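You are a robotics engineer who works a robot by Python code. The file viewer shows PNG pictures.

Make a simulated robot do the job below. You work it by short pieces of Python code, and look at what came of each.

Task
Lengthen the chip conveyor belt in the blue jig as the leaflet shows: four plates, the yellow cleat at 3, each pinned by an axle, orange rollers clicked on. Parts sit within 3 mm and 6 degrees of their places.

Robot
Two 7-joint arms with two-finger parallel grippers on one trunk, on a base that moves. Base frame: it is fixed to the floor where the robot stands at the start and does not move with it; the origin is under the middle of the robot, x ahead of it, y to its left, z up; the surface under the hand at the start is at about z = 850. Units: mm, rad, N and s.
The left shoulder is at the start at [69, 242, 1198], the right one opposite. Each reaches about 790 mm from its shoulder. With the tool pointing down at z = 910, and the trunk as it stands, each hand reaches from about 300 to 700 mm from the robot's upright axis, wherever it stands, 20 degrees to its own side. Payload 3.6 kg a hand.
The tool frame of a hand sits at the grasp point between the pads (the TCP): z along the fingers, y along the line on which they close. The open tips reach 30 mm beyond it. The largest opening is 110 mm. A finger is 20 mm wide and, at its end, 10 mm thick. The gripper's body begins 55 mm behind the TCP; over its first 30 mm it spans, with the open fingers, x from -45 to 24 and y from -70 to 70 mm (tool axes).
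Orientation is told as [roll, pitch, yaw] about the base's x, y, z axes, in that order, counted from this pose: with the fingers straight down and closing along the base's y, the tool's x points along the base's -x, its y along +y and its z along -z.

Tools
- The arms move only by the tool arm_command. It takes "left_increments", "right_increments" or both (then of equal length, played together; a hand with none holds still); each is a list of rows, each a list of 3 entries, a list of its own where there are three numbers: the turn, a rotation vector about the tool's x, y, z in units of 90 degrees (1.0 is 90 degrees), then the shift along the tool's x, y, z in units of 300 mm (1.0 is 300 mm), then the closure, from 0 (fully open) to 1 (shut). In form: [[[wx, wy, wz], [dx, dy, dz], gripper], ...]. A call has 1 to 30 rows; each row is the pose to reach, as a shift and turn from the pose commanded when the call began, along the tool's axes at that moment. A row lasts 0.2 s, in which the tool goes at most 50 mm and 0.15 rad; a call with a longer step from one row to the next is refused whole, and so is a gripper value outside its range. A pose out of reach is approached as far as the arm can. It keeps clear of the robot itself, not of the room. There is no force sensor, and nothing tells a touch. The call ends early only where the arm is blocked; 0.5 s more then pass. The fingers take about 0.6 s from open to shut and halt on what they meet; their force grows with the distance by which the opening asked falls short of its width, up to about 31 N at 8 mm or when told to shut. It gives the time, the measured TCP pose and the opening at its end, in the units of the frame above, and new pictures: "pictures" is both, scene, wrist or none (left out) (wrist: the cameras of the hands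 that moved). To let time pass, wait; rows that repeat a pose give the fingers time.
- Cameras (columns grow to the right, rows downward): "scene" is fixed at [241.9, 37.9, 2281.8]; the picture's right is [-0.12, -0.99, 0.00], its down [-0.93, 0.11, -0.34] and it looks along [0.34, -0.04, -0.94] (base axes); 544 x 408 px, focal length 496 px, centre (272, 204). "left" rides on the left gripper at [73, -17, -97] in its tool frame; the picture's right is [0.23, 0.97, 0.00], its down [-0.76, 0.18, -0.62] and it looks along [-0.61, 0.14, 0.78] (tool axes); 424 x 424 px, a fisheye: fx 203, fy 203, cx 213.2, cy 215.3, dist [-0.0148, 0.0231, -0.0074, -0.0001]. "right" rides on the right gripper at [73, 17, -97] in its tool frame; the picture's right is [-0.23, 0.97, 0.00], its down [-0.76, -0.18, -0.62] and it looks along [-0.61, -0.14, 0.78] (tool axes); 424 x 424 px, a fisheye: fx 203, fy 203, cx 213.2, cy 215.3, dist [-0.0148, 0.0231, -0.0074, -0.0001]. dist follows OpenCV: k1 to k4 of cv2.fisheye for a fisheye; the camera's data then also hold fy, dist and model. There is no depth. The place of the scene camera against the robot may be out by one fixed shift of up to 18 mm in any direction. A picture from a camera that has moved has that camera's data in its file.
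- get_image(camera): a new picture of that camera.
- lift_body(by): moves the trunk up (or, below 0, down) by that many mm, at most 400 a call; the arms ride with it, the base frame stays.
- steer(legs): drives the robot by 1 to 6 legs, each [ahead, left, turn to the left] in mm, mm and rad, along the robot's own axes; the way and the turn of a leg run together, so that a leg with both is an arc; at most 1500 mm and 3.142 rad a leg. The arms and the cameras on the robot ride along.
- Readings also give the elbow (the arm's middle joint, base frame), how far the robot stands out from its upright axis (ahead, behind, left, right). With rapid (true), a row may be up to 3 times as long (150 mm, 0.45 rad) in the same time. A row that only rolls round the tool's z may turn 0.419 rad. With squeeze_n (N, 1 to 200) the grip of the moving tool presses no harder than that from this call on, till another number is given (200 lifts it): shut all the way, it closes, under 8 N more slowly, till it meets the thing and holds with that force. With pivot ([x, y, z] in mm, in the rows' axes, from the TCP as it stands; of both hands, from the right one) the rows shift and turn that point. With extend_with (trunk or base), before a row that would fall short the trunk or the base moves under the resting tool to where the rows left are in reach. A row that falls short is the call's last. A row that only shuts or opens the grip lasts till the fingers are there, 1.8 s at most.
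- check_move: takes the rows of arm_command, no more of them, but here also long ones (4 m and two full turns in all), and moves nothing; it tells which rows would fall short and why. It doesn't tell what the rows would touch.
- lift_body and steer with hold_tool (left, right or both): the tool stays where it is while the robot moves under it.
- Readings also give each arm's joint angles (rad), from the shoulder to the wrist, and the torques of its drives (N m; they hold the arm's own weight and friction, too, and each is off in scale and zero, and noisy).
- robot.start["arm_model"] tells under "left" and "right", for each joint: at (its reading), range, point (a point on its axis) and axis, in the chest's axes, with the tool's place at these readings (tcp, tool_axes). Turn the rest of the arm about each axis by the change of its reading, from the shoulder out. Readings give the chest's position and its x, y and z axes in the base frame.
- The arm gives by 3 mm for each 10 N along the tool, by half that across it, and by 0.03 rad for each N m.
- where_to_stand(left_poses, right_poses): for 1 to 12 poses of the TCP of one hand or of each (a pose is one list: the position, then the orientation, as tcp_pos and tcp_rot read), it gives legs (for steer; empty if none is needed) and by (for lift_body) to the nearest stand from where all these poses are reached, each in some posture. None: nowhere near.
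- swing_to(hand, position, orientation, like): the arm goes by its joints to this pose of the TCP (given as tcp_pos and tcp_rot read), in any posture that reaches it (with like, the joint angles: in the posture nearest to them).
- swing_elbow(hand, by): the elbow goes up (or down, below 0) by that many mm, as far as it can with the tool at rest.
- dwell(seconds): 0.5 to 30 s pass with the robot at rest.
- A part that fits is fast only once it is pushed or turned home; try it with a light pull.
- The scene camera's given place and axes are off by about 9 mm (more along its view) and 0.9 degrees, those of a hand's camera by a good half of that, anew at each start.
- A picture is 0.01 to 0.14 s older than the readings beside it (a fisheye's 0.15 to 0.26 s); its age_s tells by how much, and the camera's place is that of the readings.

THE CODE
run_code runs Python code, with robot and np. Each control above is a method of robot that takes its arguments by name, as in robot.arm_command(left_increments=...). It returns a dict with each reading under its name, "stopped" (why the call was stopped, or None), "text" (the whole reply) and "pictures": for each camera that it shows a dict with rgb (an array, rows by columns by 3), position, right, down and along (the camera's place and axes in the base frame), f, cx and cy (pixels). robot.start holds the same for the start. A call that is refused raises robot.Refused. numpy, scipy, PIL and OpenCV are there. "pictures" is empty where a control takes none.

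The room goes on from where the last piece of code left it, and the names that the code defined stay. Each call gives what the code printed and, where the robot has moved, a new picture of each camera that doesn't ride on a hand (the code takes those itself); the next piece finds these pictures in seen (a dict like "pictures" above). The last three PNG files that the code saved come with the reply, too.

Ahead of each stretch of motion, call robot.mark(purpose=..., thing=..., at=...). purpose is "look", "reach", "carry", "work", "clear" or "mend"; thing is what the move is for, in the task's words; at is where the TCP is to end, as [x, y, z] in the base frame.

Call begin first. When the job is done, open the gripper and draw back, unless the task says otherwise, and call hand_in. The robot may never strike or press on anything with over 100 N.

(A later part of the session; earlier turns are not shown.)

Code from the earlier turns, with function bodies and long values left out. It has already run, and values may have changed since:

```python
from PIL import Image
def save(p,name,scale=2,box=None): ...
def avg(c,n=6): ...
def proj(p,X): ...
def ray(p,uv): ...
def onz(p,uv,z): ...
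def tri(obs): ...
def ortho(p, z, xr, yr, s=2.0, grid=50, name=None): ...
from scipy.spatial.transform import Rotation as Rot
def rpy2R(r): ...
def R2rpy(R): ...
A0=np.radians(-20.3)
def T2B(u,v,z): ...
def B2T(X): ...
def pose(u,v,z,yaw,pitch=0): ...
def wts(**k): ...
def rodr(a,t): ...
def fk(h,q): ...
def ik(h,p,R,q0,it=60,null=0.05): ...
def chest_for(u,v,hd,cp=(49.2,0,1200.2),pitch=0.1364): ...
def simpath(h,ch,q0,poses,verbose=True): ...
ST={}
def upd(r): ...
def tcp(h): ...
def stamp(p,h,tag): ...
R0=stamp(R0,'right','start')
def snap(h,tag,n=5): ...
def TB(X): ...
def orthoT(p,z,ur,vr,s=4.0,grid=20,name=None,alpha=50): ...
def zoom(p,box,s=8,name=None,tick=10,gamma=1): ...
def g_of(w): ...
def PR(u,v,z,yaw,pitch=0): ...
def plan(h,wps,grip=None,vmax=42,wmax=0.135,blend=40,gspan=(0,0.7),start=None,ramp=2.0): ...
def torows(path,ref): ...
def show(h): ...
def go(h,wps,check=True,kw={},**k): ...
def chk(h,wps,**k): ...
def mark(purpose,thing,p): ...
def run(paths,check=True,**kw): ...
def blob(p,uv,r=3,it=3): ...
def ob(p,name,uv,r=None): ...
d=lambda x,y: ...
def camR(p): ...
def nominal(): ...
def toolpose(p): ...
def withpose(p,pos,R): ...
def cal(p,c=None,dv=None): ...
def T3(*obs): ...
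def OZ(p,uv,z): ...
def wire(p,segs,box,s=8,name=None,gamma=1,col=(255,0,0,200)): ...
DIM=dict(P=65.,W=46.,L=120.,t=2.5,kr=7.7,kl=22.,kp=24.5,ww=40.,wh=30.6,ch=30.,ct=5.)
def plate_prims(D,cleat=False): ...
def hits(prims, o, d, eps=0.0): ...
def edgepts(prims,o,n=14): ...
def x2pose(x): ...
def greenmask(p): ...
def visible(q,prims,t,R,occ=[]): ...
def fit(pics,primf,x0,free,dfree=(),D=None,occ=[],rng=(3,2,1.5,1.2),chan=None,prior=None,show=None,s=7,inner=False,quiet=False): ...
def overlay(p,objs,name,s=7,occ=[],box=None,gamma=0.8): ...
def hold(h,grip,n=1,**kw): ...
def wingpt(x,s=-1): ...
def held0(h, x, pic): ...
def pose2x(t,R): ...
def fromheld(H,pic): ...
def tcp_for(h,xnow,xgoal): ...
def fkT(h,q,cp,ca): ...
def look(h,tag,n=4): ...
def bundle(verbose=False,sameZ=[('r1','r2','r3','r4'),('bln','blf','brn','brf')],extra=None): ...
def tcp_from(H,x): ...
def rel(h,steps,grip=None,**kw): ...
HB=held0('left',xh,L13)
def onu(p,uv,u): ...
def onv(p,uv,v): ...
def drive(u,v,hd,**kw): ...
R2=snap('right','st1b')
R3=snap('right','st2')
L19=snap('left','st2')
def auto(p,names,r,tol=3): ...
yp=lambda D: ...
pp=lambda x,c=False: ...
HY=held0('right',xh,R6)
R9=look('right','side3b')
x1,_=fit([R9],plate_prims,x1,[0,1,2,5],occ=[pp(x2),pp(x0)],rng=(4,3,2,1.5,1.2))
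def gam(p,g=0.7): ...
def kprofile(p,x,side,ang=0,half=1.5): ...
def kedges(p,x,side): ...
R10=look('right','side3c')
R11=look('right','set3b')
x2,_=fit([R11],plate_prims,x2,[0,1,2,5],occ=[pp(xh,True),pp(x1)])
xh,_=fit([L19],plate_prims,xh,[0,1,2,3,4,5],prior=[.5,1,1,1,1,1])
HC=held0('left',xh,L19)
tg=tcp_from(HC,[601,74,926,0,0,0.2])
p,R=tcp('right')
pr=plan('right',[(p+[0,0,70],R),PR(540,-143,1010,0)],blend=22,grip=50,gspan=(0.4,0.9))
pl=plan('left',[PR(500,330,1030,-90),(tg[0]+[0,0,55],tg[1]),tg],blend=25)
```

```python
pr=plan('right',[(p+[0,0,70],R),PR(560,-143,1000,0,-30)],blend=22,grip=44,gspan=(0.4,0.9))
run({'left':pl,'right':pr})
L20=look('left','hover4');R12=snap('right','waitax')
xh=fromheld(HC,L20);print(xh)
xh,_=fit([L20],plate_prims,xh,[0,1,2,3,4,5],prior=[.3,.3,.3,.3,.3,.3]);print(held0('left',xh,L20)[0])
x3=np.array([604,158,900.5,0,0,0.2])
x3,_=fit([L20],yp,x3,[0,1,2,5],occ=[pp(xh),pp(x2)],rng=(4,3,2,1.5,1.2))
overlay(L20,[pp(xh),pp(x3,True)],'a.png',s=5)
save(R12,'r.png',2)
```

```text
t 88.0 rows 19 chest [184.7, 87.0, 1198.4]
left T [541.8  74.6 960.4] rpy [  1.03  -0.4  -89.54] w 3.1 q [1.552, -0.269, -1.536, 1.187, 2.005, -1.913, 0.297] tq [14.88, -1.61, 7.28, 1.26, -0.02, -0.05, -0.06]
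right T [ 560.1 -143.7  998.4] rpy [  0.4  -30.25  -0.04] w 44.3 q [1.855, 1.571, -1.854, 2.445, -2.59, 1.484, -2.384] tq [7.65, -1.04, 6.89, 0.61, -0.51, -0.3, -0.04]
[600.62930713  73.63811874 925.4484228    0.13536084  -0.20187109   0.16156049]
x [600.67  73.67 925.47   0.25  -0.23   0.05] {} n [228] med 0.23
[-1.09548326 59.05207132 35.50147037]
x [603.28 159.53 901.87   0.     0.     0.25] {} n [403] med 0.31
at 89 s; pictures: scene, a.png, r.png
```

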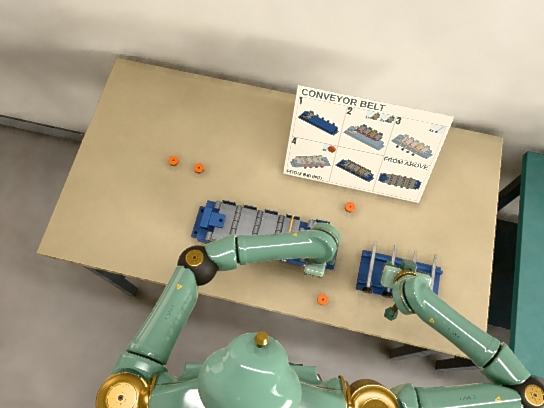

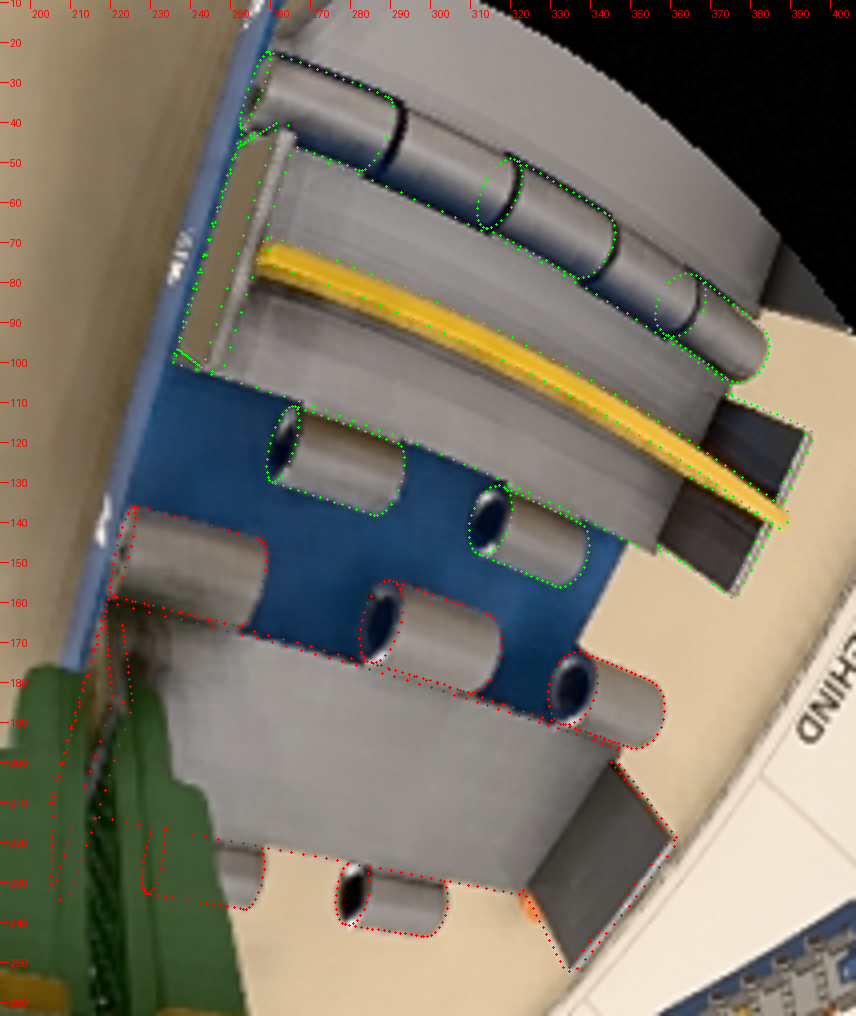

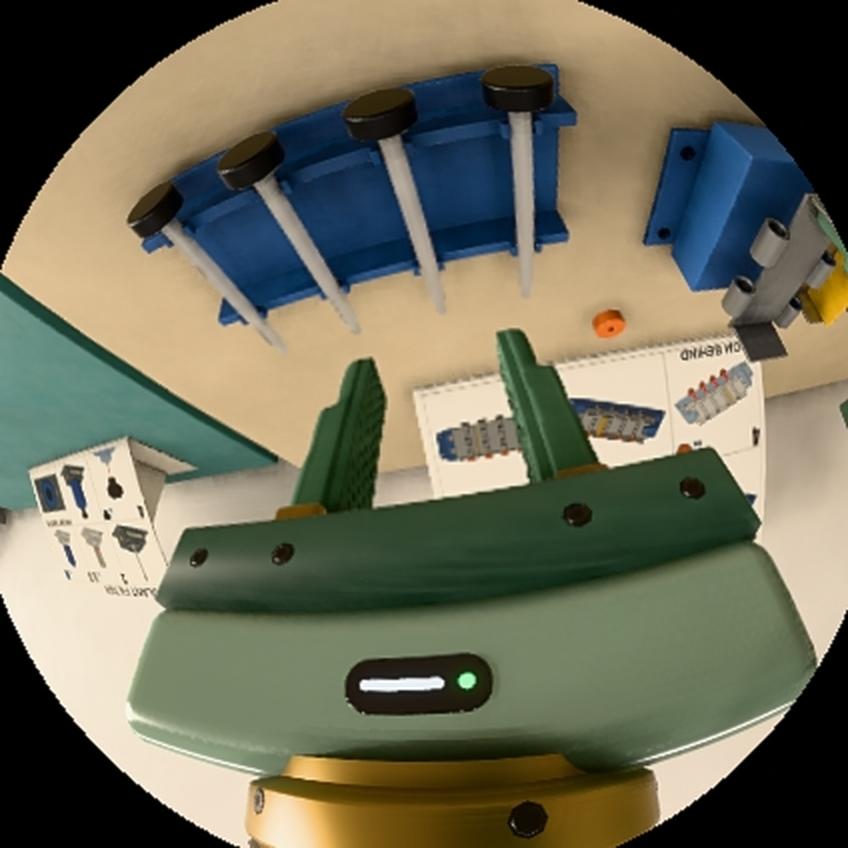

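```python
HC=held0('left',xh,L20);DIM.update(kl=22.8,kp=24.3)
go('left',[tcp_for('left',xh,[601.3,76,909,0,0,0.25]),tcp_for('left',xh,[603.3,77.5,902.8,0,0,0.25])],vmax=9,blend=2)
L21=look('left','side4')
xh=fromheld(HC,L21)
xh,_=fit([L21],plate_prims,xh,[0,1,2,3,4,5],prior=[.3,.3,.3,.3,.3,.3]);print(held0('left',xh,L21)[0])
x3,_=fit([L21],yp,x3,[0,1,2,5],occ=[pp(xh),pp(x2)],rng=(4,3,2,1.5,1.2))
f=lambda l:[(float(a),b) for a,b in l]
print(f(kedges(L21,xh,1)));print(f(kedges(L21,x3,-1)))
orthoT(gam(cal(L21)),909,(535,675),(80,210),6,10,'a.png',alpha=40)
```

```text
t 89.9 rows 5 chest [184.6, 86.9, 1198.4]
left T [544.3  78.1 936.3] rpy [  0.63  -0.4  -89.54] w 3.1 q [1.503, -0.264, -1.552, 1.164, 1.951, -1.878, 0.255] tq [15.27, -2.63, 6.85, 1.14, -0.05, -0.1, -0.05]
x [603.26  77.34 901.33   0.34  -0.3    0.15] {} n [225] med 0.26
[-1.09638468 59.04177811 35.51493987]
x [603.37 159.25 901.11   0.     0.     0.12] {} n [387] med 0.31
[(-60.4, 24), (-37.2, 67), (-11.6, 62), (10.8, 60), (36.4, 47), (61.9, 4)]
[(-35.3, 97), (-13.1, 104), (12.2, 56), (34.9, 67)]
at 90 s; pictures: scene, a.png
```

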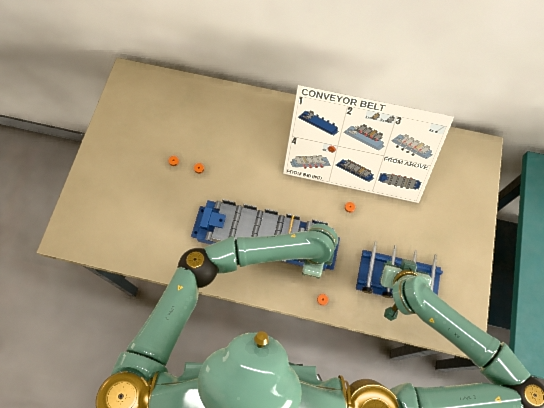

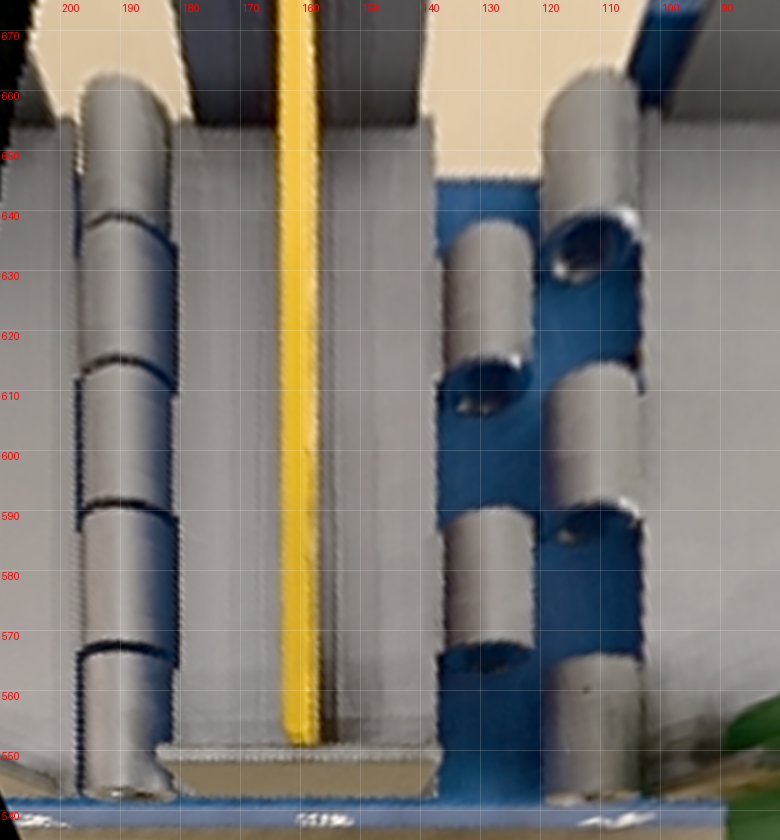

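```python
t0=np.array(ST['left_joint torques'])
rel('left',[(2.5,0.3,-0.4),(6,0.3,-0.4)])
dt=np.array(ST['left_joint torques'])-t0;print(dt)
if abs(dt[1])<2.5 and np.abs(dt[4:]).max()<0.9:
    rel('left',[(3,0,0),(8,0,0.2),(11.8,0,0.6)])
L22=look('left','set4')
xh=fromheld(HC,L22);print(xh)
x3,_=fit([L22],yp,x3,[0,1,2,5],occ=[pp(xh),pp(x2)])
orthoT(gam(cal(L22)),906,(535,675),(80,230),6,10,'a.png',alpha=40)
```

```text
left T [543.9  84.2 936.3] rpy [  0.74  -0.4  -89.54] w 3.1 q [1.504, -0.241, -1.552, 1.192, 1.955, -1.88, 0.262] tq [15.33, -1.8, 6.5, 1.81, 0.03, -0.06, 0.01]
[-0.02  0.51  0.09  0.56  0.08  0.01  0.06]
left T [543.2  95.8 935.9] rpy [  0.74  -0.4  -89.54] w 3.1 q [1.506, -0.201, -1.553, 1.237, 1.957, -1.881, 0.267] tq [14.88, -2.05, 6.9, 1.09, 0.06, -0.09, -0.09]
[602.66319529  95.19765185 901.00051099   0.2192789    0.05766066   0.04552115]
x [603.32 159.05 900.1    0.     0.     0.05] {} n [353] med 0.2
at 93 s; pictures: scene, a.png
```

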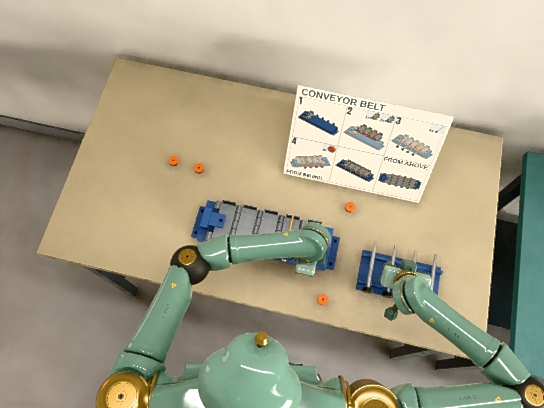

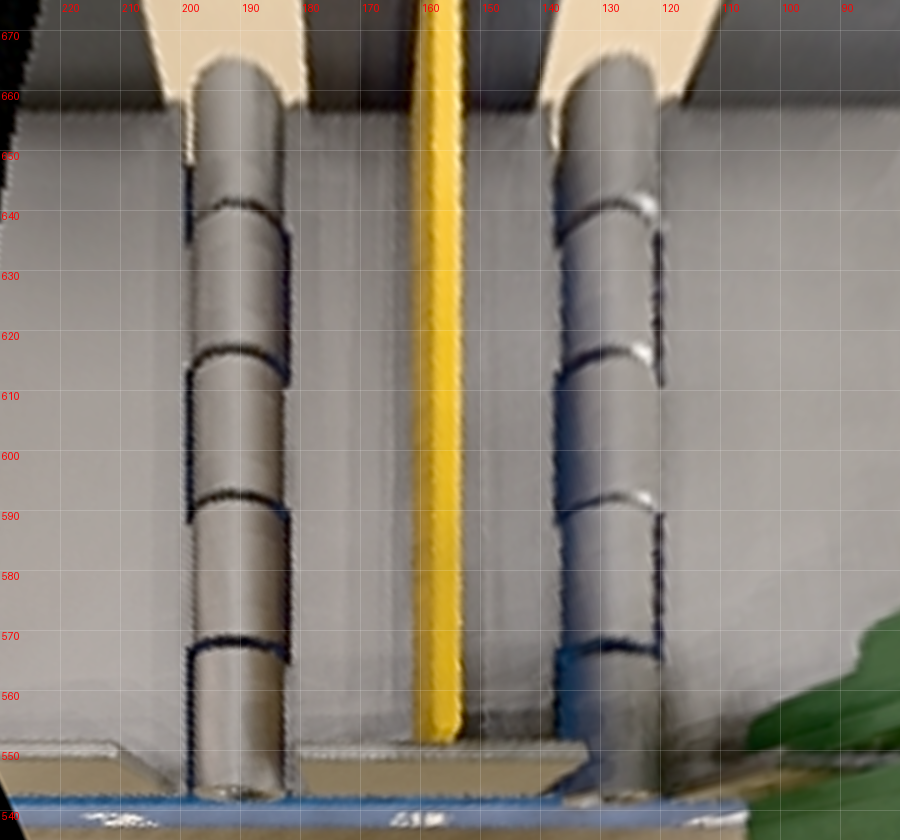

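```python
mark('clear','plate 4',T2B(543,96,1000))
hold('left',22)
def axseq(vp,vh): return [pose(495,vp,940,0,-30),pose(495,vp,896,0,-30),pose(480,vp,960,0,-30),pose(365,vh,950,0,-30),pose(371,vh,917,0,-30),pose(517,vh,917,0,-30)]
for st in [(20,150,12),(0,140,20),(0,190,5)]:
    print(st);simpath('right',chest_for(*st),ST['right_joint angles'],axseq(-86,317)[1:]+[axseq(-259,127)[i] for i in(1,3,4,5)])
```

```text
left T [544.4  96.1 936.2] rpy [  0.63  -0.4  -89.54] w 21.7 q [1.506, -0.202, -1.552, 1.232, 1.957, -1.881, 0.264] tq [13.74, -2.28, 6.14, 1.13, 0.06, 0.03, 0.01]
(20, 150, 12)
[495. -86. 896.] [  0. -30.   0.] q [ 1.43  1.31 -1.82  2.31 -2.85  1.37 -2.04] err 18.5/18.5 marg 0.01 elbow [ 299. -338. 1162.]
[480. -86. 960.] [  0. -30.   0.] q [ 1.53  1.39 -1.7   2.45 -2.8   1.53 -2.18] err 0.0/3.4 marg 0.01 elbow [ 280. -350. 1180.]
[365. 317. 950.] [  0. -30.   0.] q [ 1.99 -0.3  -2.02  1.8  -2.3   1.6  -1.25] err 0.0/8.9 marg 0.01 elbow [ 389.  101. 1267.]
[371. 317. 917.] [  0. -30.   0.] q [ 1.9  -0.31 -2.08  1.75 -2.37  1.58 -1.24] err 0.0/0.0 marg 0.09 elbow [ 392.  105. 1240.]
[517. 317. 917.] [  0. -30.   0.] q [ 1.82 -0.15 -2.1   1.4  -2.31  1.4  -1.61] err 0.0/0.0 marg 0.16 elbow [ 420.   61. 1217.]
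[ 495. -259.  896.] [  0. -30.   0.] q [ 1.14  1.73 -1.57  2.1  -2.49  0.78 -2.38] err 0.0/8.1 marg 0.01 elbow [ 184. -382. 1209.]
[365. 127. 950.] [  0. -30.   0.] q [ 2.06  0.16 -2.21  2.47 -2.62  1.66 -1.03] err 0.0/62.1 marg 0.01 elbow [ 435.  -35. 1289.]
[371. 127. 917.] [  0. -30.   0.] q [ 2.01  0.11 -2.31  2.41 -2.7   1.6  -0.95] err 0.0/0.0 marg 0.10 elbow [ 437.  -20. 1271.]
[517. 127. 917.] [  0. -30.   0.] q [ 1.94  0.39 -2.25  2.03 -2.57  1.35 -1.45] err 0.0/0.0 marg 0.20 elbow [ 444. -108. 1249.]
(0, 140, 20)
[495. -86. 896.] [  0. -30.   0.] q [ 1.31  1.47 -1.72  2.34 -2.85  1.33 -2.  ] err 20.8/20.8 marg 0.01 elbow [ 302. -335. 1171.]
[480. -86. 960.] [  0. -30.   0.] q [ 1.31  1.57 -1.5   2.48 -2.79  1.49 -2.15] err 0.0/4.2 marg 0.01 elbow [ 279. -348. 1189.]
[365. 317. 950.] [  0. -30.   0.] q [ 2.   -0.17 -2.07  1.85 -2.3   1.6  -1.21] err 0.0/23.1 marg 0.01 elbow [ 397.  110. 1272.]
[371. 317. 917.] [  0. -30.   0.] q [ 1.92 -0.18 -2.13  1.8  -2.35  1.57 -1.18] err 0.0/0.0 marg 0.22 elbow [ 400.  115. 1247.]
[517. 317. 917.] [  0. -30.   0.] q [ 1.84  0.   -2.14  1.47 -2.31  1.39 -1.56] err 0.0/0.0 marg 0.30 elbow [ 431.   65. 1225.]
[ 495. -259.  896.] [  0. -30.   0.] q [ 1.03  1.88 -1.57  2.11 -2.51  0.65 -2.22] err 0.0/15.2 marg 0.01 elbow [ 202. -369. 1240.]
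[365. 127. 950.] [  0. -30.   0.] q [ 2.05  0.3  -2.25  2.5  -2.66  1.71 -1.02] err 4.9/74.9 marg 0.01 elbow [ 446.  -29. 1283.]
[371. 127. 917.] [  0. -30.   0.] q [ 2.    0.25 -2.35  2.46 -2.74  1.64 -0.94] err 0.0/0.0 marg 0.06 elbow [ 449.  -14. 1267.]
[517. 127. 917.] [  0. -30.   0.] q [ 1.93  0.58 -2.25  2.08 -2.63  1.41 -1.47] err 0.0/0.0 marg 0.15 elbow [ 453. -113. 1241.]
(0, 190, 5)
[495. -86. 896.] [  0. -30.   0.] q [ 1.49  1.2  -1.81  2.13 -2.76  1.23 -2.17] err 0.0/0.0 marg 0.10 elbow [ 249. -312. 1161.]
[480. -86. 960.] [  0. -30.   0.] q [ 1.64  1.28 -1.78  2.27 -2.66  1.39 -2.29] err 0.0/0.0 marg 0.15 elbow [ 231. -324. 1185.]
[365. 317. 950.] [  0. -30.   0.] q [ 1.99 -0.27 -2.03  1.83 -2.34  1.55 -1.32] err 0.0/0.0 marg 0.08 elbow [ 364.   89. 1267.]
[371. 317. 917.] [  0. -30.   0.] q [ 1.91 -0.29 -2.09  1.78 -2.4   1.52 -1.3 ] err 0.0/0.0 marg 0.11 elbow [ 367.   93. 1241.]
[517. 317. 917.] [  0. -30.   0.] q [ 1.8  -0.17 -2.08  1.35 -2.31  1.34 -1.72] err 0.0/0.0 marg 0.17 elbow [ 384.   61. 1211.]
[ 495. -259.  896.] [  0. -30.   0.] q [ 1.37  1.53 -1.68  1.88 -2.3   0.82 -2.67] err 0.0/0.0 marg 0.13 elbow [ 154. -351. 1181.]
[365. 127. 950.] [  0. -30.   0.] q [ 1.99  0.29 -2.17  2.44 -2.71  1.65 -1.27] err 0.0/29.8 marg 0.01 elbow [ 392.  -86. 1269.]
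[371. 127. 917.] [  0. -30.   0.] q [ 1.96  0.24 -2.28  2.38 -2.77  1.57 -1.19] err 0.0/0.0 marg 0.09 elbow [ 396.  -70. 1256.]
[517. 127. 917.] [  0. -30.   0.] q [ 1.89  0.39 -2.18  1.92 -2.54  1.28 -1.62] err 0.0/0.0 marg 0.17 elbow [ 392. -116. 1236.]
at 93 s; pictures: scene
```

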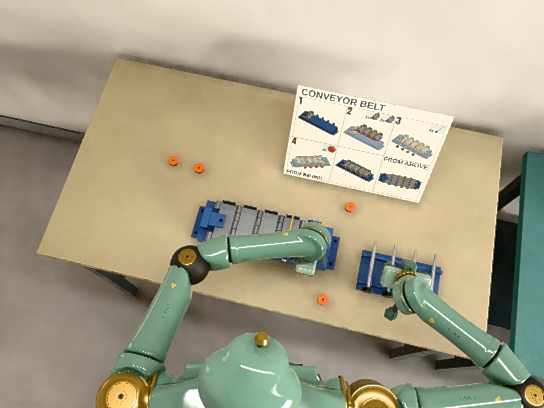

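```python
p,R=tcp('left')
mark('clear','plate 4',T2B(625,505,1020))
go('left',[(p+[0,0,70],R),PR(625,505,1020,-86,-20)],blend=22)
def virt(st,ps):
    b=ST['robot x, y, heading'];Rn=Rot.from_euler('z',b[2]).as_matrix();Rs=Rot.from_euler('z',A0+np.radians(st[2])).as_matrix()
    return [(np.r_[b[:2],0]+Rn@Rs.T@(p-T2B(st[0],st[1],0)),Rn@Rs.T@R,0.6) for p,R in ps]
def axw(vp,vh): return [PR(495,vp,940,0,-30),PR(495,vp,896,0,-30),PR(490,vp,960,0,-30),PR(365,vh,945,0,-30),PR(371,vh,917,0,-30),PR(517,vh,917,0,-30),PR(500,vh,970,0,-30)]
for st in [(-50,170,8),(-20,180,6)]:
    print(st);simpath('right',chest_for(*st),ST['right_joint angles'],axseq(-143,317)[1:]+[axseq(-86,127)[i] for i in(1,2,3,4,5)]+[axseq(-259,127)[1]])
    for vp,vh in [(-143,317),(-86,127),(-259,191)]:
        print(robot.check_move(right_increments=torows(virt(st,axw(vp,vh)),tcp('right')))['text'])
```

```text
t 96.5 rows 14 chest [184.3, 88.1, 1198.1]
left T [ 624.6  505.9 1017.1] rpy [  0.   -20.45 -85.93] w 21.7 q [1.48, 0.632, -1.114, 1.115, 2.292, -2.047, -0.562] tq [17.03, 1.82, 6.06, 1.98, 0.32, 0.25, -0.05]
(-50, 170, 8)
[ 495. -143.  896.] [  0. -30.   0.] q [ 1.49  1.27 -1.78  1.96 -2.59  1.08 -2.31] err 0.0/0.0 marg 0.22 elbow [ 206. -330. 1166.]
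[ 480. -143.  960.] [  0. -30.   0.] q [ 1.61  1.36 -1.72  2.09 -2.52  1.26 -2.44] err 0.0/0.0 marg 0.31 elbow [ 185. -343. 1185.]
[365. 317. 950.] [  0. -30.   0.] q [ 1.95 -0.21 -2.04  1.68 -2.32  1.51 -1.44] err 0.0/0.0 marg 0.13 elbow [ 329.   72. 1257.]
[371. 317. 917.] [  0. -30.   0.] q [ 1.87 -0.23 -2.1   1.63 -2.37  1.48 -1.42] err 0.0/0.0 marg 0.17 elbow [ 332.   76. 1232.]
[517. 317. 917.] [  0. -30.   0.] q [ 1.73 -0.18 -2.06  1.11 -2.25  1.3  -1.89] err 0.0/0.0 marg 0.21 elbow [ 340.   63. 1193.]
[495. -86. 896.] [  0. -30.   0.] q [ 1.67  1.11 -1.99  1.99 -2.65  1.14 -2.11] err 0.0/0.0 marg 0.19 elbow [ 249. -302. 1179.]
[480. -86. 960.] [  0. -30.   0.] q [ 1.76  1.2  -1.89  2.13 -2.58  1.33 -2.26] err 0.0/0.0 marg 0.24 elbow [ 228. -319. 1196.]
[365. 127. 950.] [  0. -30.   0.] q [ 1.95  0.38 -2.13  2.3  -2.67  1.61 -1.42] err 0.0/0.0 marg 0.10 elbow [ 355. -111. 1255.]
[371. 127. 917.] [  0. -30.   0.] q [ 1.92  0.33 -2.22  2.24 -2.72  1.53 -1.34] err 0.0/0.0 marg 0.15 elbow [ 359.  -98. 1244.]
[517. 127. 917.] [  0. -30.   0.] q [ 1.85  0.4  -2.14  1.74 -2.47  1.24 -1.74] err 0.0/0.0 marg 0.23 elbow [ 358. -116. 1225.]
[ 495. -259.  896.] [  0. -30.   0.] q [ 1.47  1.46 -1.76  1.78 -2.27  0.84 -2.66] err 0.0/0.0 marg 0.25 elbow [ 153. -355. 1178.]
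every row is in reach
every row is in reach
every row is in reach
(-20, 180, 6)
[ 495. -143.  896.] [  0. -30.   0.] q [ 1.46  1.3  -1.76  2.03 -2.63  1.1  -2.31] err 0.0/0.0 marg 0.19 elbow [ 209. -334. 1166.]
[ 480. -143.  960.] [  0. -30.   0.] q [ 1.57  1.4  -1.68  2.17 -2.54  1.27 -2.44] err 0.0/0.0 marg 0.27 elbow [ 186. -345. 1183.]
[365. 317. 950.] [  0. -30.   0.] q [ 1.97 -0.26 -2.03  1.76 -2.33  1.53 -1.38] err 0.0/0.0 marg 0.08 elbow [ 349.   81. 1262.]
[371. 317. 917.] [  0. -30.   0.] q [ 1.89 -0.27 -2.09  1.71 -2.39  1.51 -1.36] err 0.0/0.0 marg 0.13 elbow [ 352.   85. 1237.]
[517. 317. 917.] [  0. -30.   0.] q [ 1.77 -0.18 -2.07  1.25 -2.29  1.33 -1.79] err 0.0/0.0 marg 0.18 elbow [ 365.   60. 1203.]
[495. -86. 896.] [  0. -30.   0.] q [ 1.65  1.14 -1.99  2.07 -2.71  1.17 -2.1 ] err 0.0/0.0 marg 0.14 elbow [ 255. -308. 1177.]
[480. -86. 960.] [  0. -30.   0.] q [ 1.74  1.23 -1.87  2.21 -2.62  1.35 -2.25] err 0.0/0.0 marg 0.19 elbow [ 233. -323. 1193.]
[365. 127. 950.] [  0. -30.   0.] q [ 1.97  0.33 -2.14  2.37 -2.7   1.65 -1.35] err 0.0/0.0 marg 0.05 elbow [ 377.  -99. 1260.]
[371. 127. 917.] [  0. -30.   0.] q [ 1.94  0.27 -2.25  2.32 -2.75  1.56 -1.26] err 0.0/0.0 marg 0.12 elbow [ 381.  -84. 1250.]
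[517. 127. 917.] [  0. -30.   0.] q [ 1.88  0.39 -2.16  1.84 -2.51  1.26 -1.67] err 0.0/0.0 marg 0.19 elbow [ 378. -117. 1232.]
[ 495. -259.  896.] [  0. -30.   0.] q [ 1.43  1.5  -1.72  1.84 -2.29  0.84 -2.66] err 0.0/0.0 marg 0.19 elbow [ 154. -355. 1179.]
every row is in reach
every row is in reach
every row is in reach
at 97 s; pictures: scene
```

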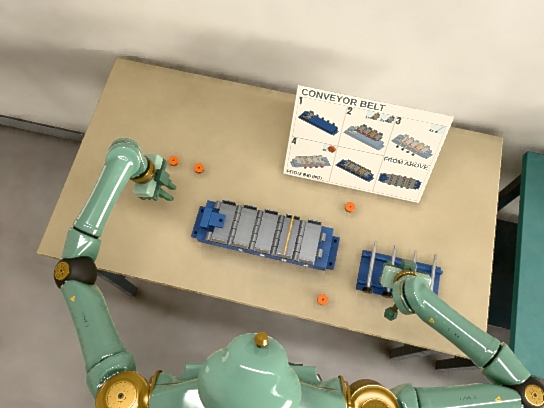

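```python
print(OZ(R2,(37,90),0),OZ(R2,(33,108),0),OZ(L19,(42,217),0),OZ(L19,(46,230),0))
AX=dict(hr=15.,hl=12.,sr=4.,sl=126.,tr=2.6,tl=14.)
def axle_prims(D): return [('c',np.array([-D['hl']/2,0,0]),(D['hr'],D['hl']/2)),('c',np.array([D['sl']/2,0,0]),(D['sr'],D['sl']/2)),('c',np.array([D['sl']+D['tl']/2,0,0]),(D['tr'],D['tl']/2))]
XA={}
for v in (-86,-143,-202,-259):
    x,D=fit([R12,R3,R0,R2],axle_prims,[519.5,v,879,0,0,0],[0,1,2,5],('hr','hl','sr','sl'),D=AX,rng=(4,3,2,1.5,1.2));XA[v]=x
overlay(R12,[(axle_prims(AX),)+x2pose(x) for x in XA.values()],'a.png',s=5)
zoom(R12,(170,100,290,170),10,'b.png')
```

```text
[-854.61107726 -716.98679513    0.        ] [-857.34986121 -869.4270281     0.        ] [-855.98963186 -685.72690829    0.        ] [-870.30771128 -859.1326081     0.        ]
x [518.72 -87.73 882.62   0.     0.     0.33] {'hr': np.float64(14.0), 'hl': np.float64(10.13), 'sr': np.float64(4.78), 'sl': np.float64(124.3)} n [100, 128, 106, 116] med 0.18
x [ 519.1  -144.1   882.72    0.      0.      0.45] {'hr': np.float64(13.89), 'hl': np.float64(10.09), 'sr': np.float64(4.9), 'sl': np.float64(124.0)} n [106, 116, 120, 64] med 0.17
x [ 519.88 -203.03  882.14    0.      0.      0.41] {'hr': np.float64(13.71), 'hl': np.float64(10.51), 'sr': np.float64(4.85), 'sl': np.float64(123.67)} n [91, 118, 109, 56] med 0.19
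x [ 520.28 -259.71  881.93    0.      0.      0.61] {'hr': np.float64(13.99), 'hl': np.float64(10.57), 'sr': np.float64(4.93), 'sl': np.float64(124.2)} n [74, 119, 117, 90] med 0.18
at 97 s; pictures: a.png, b.png
```

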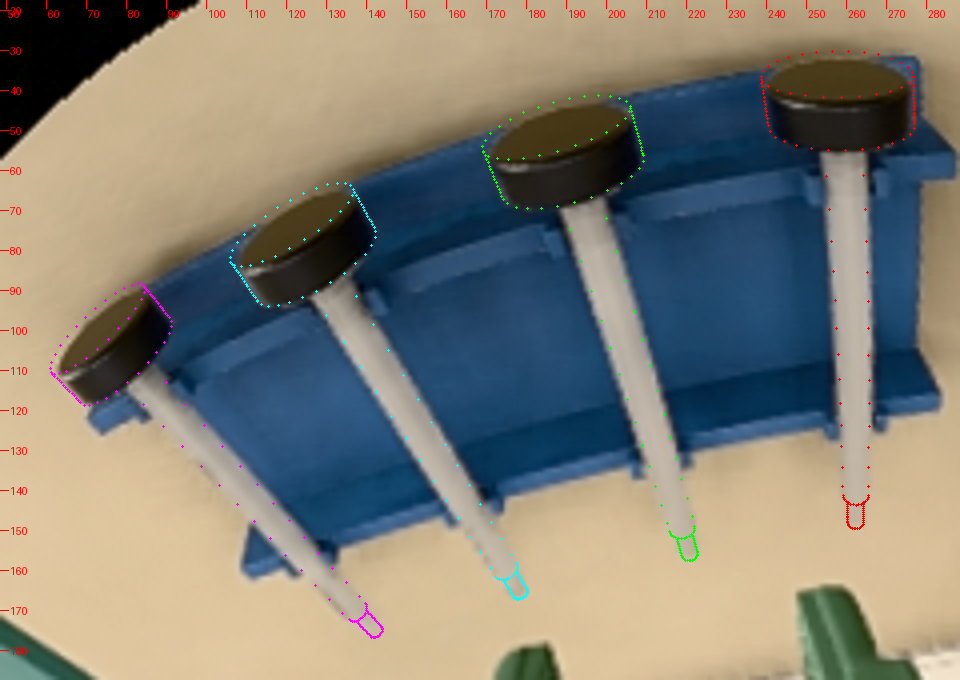

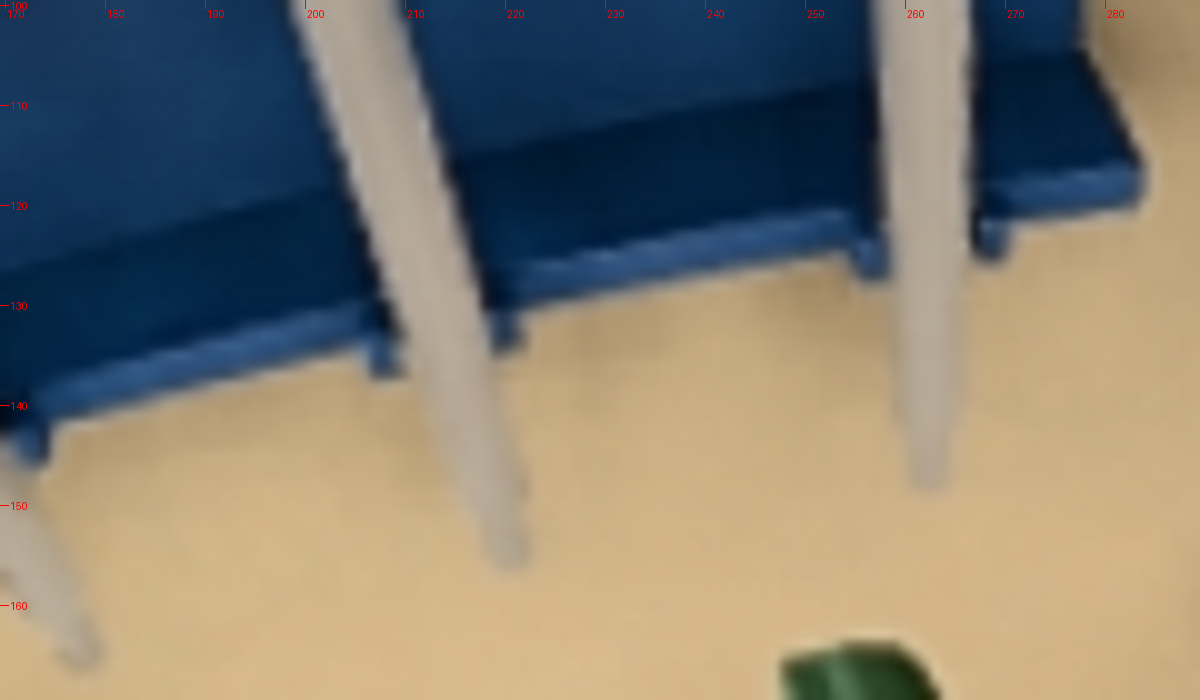

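```python
AX.update(hr=14.,hl=10.,sr=4.8,sl=122.,tr=2.8,tl=17.)
def axgrip(x,dz=0,du=0):
    t,R=x2pose(x);p=B2T(t+R@np.array([-23.2+du,0,17+dz]));return PR(p[0],p[1],p[2],x[5],-30)
xa=XA[-143]
mark('reach','first axle',axgrip(xa)[0])
r=drive(-45,170,8)
go('right',[axgrip(xa,38,-8)],grip=44)
R13=look('right','overX1');L23=snap('left','obs')
xa,_=fit([R13],axle_prims,xa,[0,1,2,5],D=AX,rng=(5,4,3,2,1.5,1.2),prior=[2,2,1,1,1,1],show='a.png',s=6)
save(L23,'l.png',2)
```

```text
t 98.2 stopped None base [-49. 164.] 8.4
left T [ 506.3  500.8 1018.2] rpy [  0.11 -20.23 -89.71] w 21.7 q [1.482, 0.632, -1.115, 1.117, 2.29, -2.047, -0.559] tq [16.74, 1.76, 5.91, 1.93, 0.37, 0.31, -0.01]
right T [ 400.4 -142.4  999.5] rpy [  0.46 -30.31  -3.76] w 44.3 q [1.852, 1.569, -1.855, 2.443, -2.594, 1.48, -2.382] tq [8.22, -1.37, 7.04, 0.47, -0.52, -0.35, 0.01]
t 99.7 rows 5 chest [62.4, 161.7, 1199.3]
right T [ 487.7 -144.6  937.3] rpy [  0.23 -29.74   0.3 ] w 44.3 q [1.703, 1.333, -1.888, 2.059, -2.52, 1.168, -2.372] tq [12.53, 0.64, 8.06, 1.04, -0.43, -0.38, 0.07]
x [ 521.26 -145.08  880.29    0.      0.      0.13] {} n [118] med 0.29
at 100 s; pictures: scene, a.png, l.png
```

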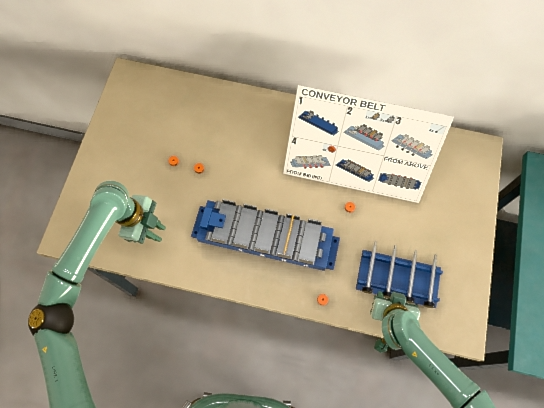

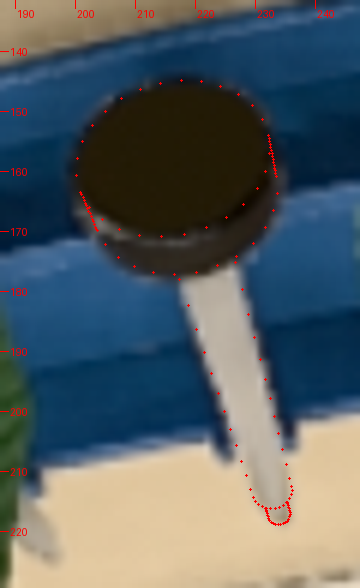

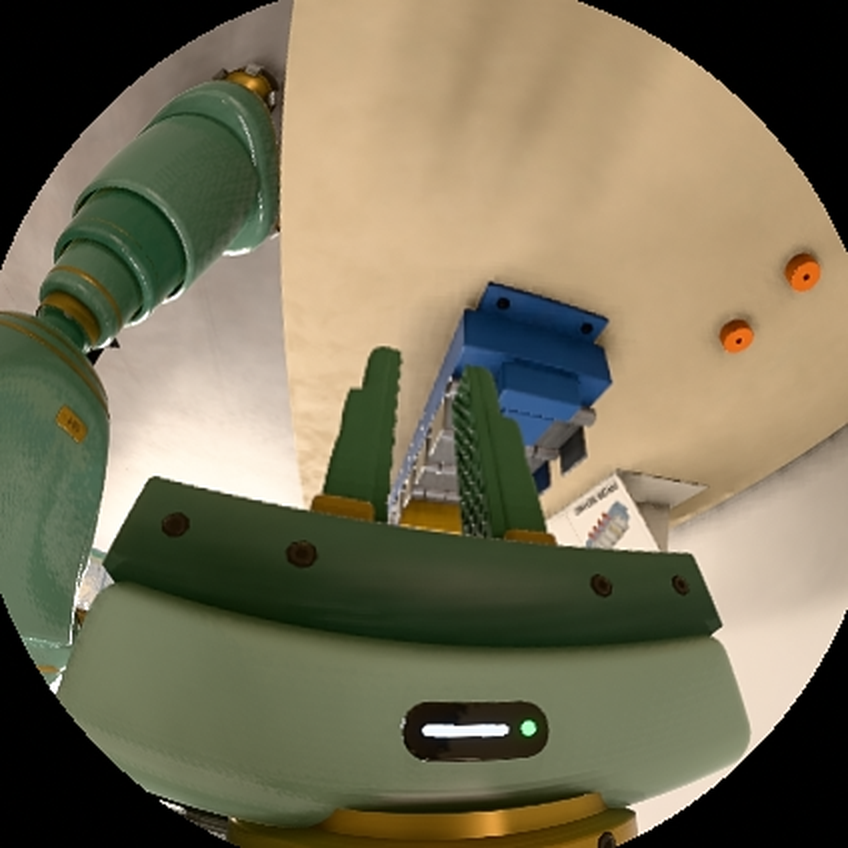

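```python
auto(R12,['brn','brf'],4);auto(R12,['r3'],2);auto(L23,['bln','blf'],4);auto(L23,['r1','r2'],2)
bundle()
xa,D=fit([R13,R12,R3,R0,R2],axle_prims,xa,[0,1,2,5],('hr','hl','sr'),D=AX)
AX.update(hr=14.1)
xa,D=fit([R13,R12],axle_prims,xa,[0,1,2,5],D=AX)
go('right',[axgrip(xa,14,-3),axgrip(xa)],vmax=16,blend=5)
R14=look('right','atX1')
xb,D=fit([R14],axle_prims,xa,[0,1,2,5],D=AX,prior=[1,1,1,1,1,1],show='a.png',s=8);print(held0('right',xb,R14)[0])
save(R14,'r.png',2)
```

```text
waitax brn [-0.55  0.31]
waitax brf [-0.32  0.28]
waitax r3 [-0.12  0.35]
obs bln [-1.02  0.31]
obs blf [-1.12  0.26]
obs r1 [-0.42  0.76]
obs r2 [-0.58  0.65]
left [ 0.45 -2.65  2.65 -5.56 -0.12 -5.7 ] [0.32 0.29 0.34 1.41 1.52 1.46]
right [ 0.38 -6.06 -4.18  2.32 -2.82 -1.03] [0.35 0.28 0.35 1.22 1.7  1.17]
scene [  0.15  -3.83 -24.16  -2.84   2.33   5.98] [7.1  7.11 3.97 4.76 5.24 1.83]
hw 9.64 cost 38.0 269
overA left [-2.3 -0.1  0.6  0.  -0.2 -1.9]
st1 right [ 2.   1.1 -0.   0.2 -0.2 -2.1]
atA left [-1.7  0.4  0.3  0.1  0.4 -0.2]
hover1 left [ 0.5 -0.9  3.8 -0.1  0.1  0.2]
{'blf': [636.3, 429.2, 855.8], 'bln': [566.7, 429.1, 855.8], 'brf': [638.8, 25.4, 855.8], 'brn': [569.1, 25.0, 855.8], 'cb': [602.0, 356.6, 919.7], 'r1': [772.8, 561.9, 860.0], 'r2': [767.5, 478.8, 860.0], 'r3': [752.7, 2.5, 860.0], 'r4': [463.5, 26.1, 860.0]}
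('overA', 'left', (1, 1), array([-0.71136038,  0.00874468]))
('overA', 'left', (-1, 1), array([-0.73914145,  0.41978929]))
('overY', 'right', (1, 1), array([-0.83226406,  0.28148488]))
x [ 518.89 -144.32  881.97    0.      0.      0.3 ] {'hr': np.float64(13.74), 'hl': np.float64(10.04), 'sr': np.float64(4.64)} n [98, 90, 117, 117, 66] med 0.26
x [ 519.73 -143.95  880.79    0.      0.     -0.21] {} n [99, 97] med 0.27
t 101.6 rows 5 chest [62.4, 161.7, 1199.3]
right T [ 496.9 -143.3  898.1] rpy [ -0.23 -30.19  -0.1 ] w 44.3 q [1.606, 1.271, -1.904, 1.983, -2.595, 1.075, -2.262] tq [12.96, 0.69, 8.14, 1.15, -0.46, -0.23, 0.0]
x [ 519.48 -144.4   882.27    0.      0.      0.28] {} n [100] med 0.28
[-11.36409736  -0.62892051  25.71580989]
at 102 s; pictures: scene, a.png, r.png
```

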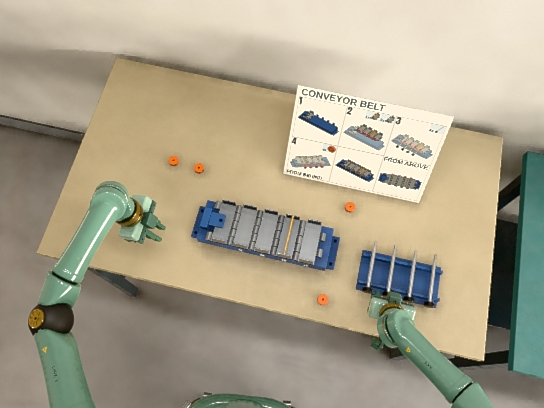

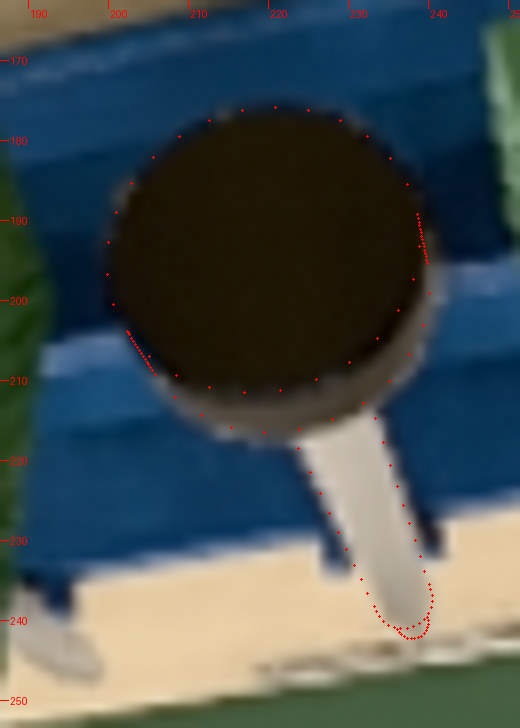

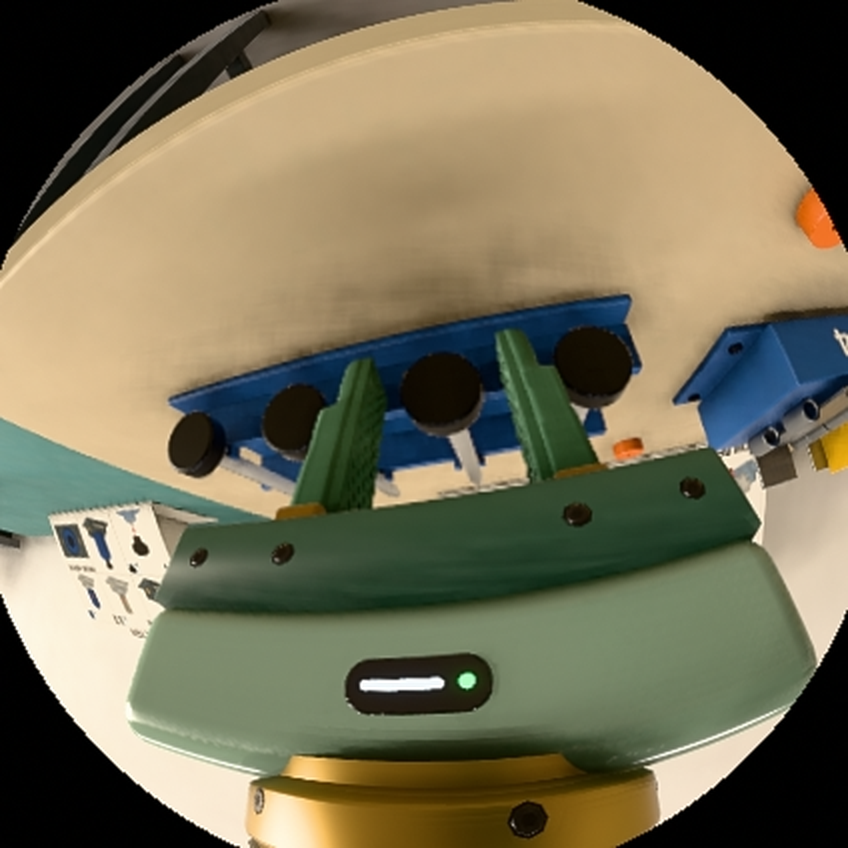

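```python
HX=held0('right',xb,R14)
hold('right',0)
R15=look('right','gripX1')
xc,D=fit([R15],axle_prims,xb,[0,1,2,4,5],D=AX,prior=[.5,1,.5,1,1,1]);HX=held0('right',xc,R15);print(HX[0])
def ax_at(H,u,v,z,pitch=0,yaw=0.15):
    # tool pose that puts the axle's origin there, no roll of the tool
    t,R=x2pose([u,v,z,0,pitch,yaw]);Rt=R@H[1].T;return t-Rt@H[0],Rt
mark('carry','first axle to hinge 1',ax_at(HX,388,317.5,900.5)[0])
p,R=tcp('right')
go('right',[(p+[0,0,42],R),ax_at(HX,398,-10,935),ax_at(HX,388,300,912),ax_at(HX,388,317.5,900.5)],blend=20)
R16=look('right','preX1');L24=snap('left','obsX1')
a=zoom(R15,(190,165,270,255),8);b=zoom(R16,(190,165,270,255),8);im=Image.new('RGB',(1280,720));im.paste(a,(0,0));im.paste(b,(640,0));im.save('a.png')
save(R16,'r.png',2);zoom(L24,(90,140,290,280),6,'b.png')
```

```text
right T [ 497.  -143.5  897.9] rpy [ -0.17 -29.97  -0.1 ] w 28.5 q [1.606, 1.271, -1.904, 1.981, -2.592, 1.075, -2.265] tq [14.01, 0.56, 8.49, 0.78, -0.51, -0.47, -0.07]
x [ 519.42 -144.33  882.11    0.      0.12   -0.21] {} n [68] med 0.22
[-11.46027971   0.07867234  25.24429093]
t 106.8 rows 15 chest [63.4, 161.8, 1200.3]
right T [363.4 316.2 916.1] rpy [ -0.29 -30.14   0.3 ] w 28.5 q [1.742, -0.182, -1.981, 1.651, -2.564, 1.676, -1.539] tq [18.61, 0.83, 8.06, -0.64, -0.71, -0.08, 0.04]
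at 107 s; pictures: scene, a.png, r.png, b.png
```

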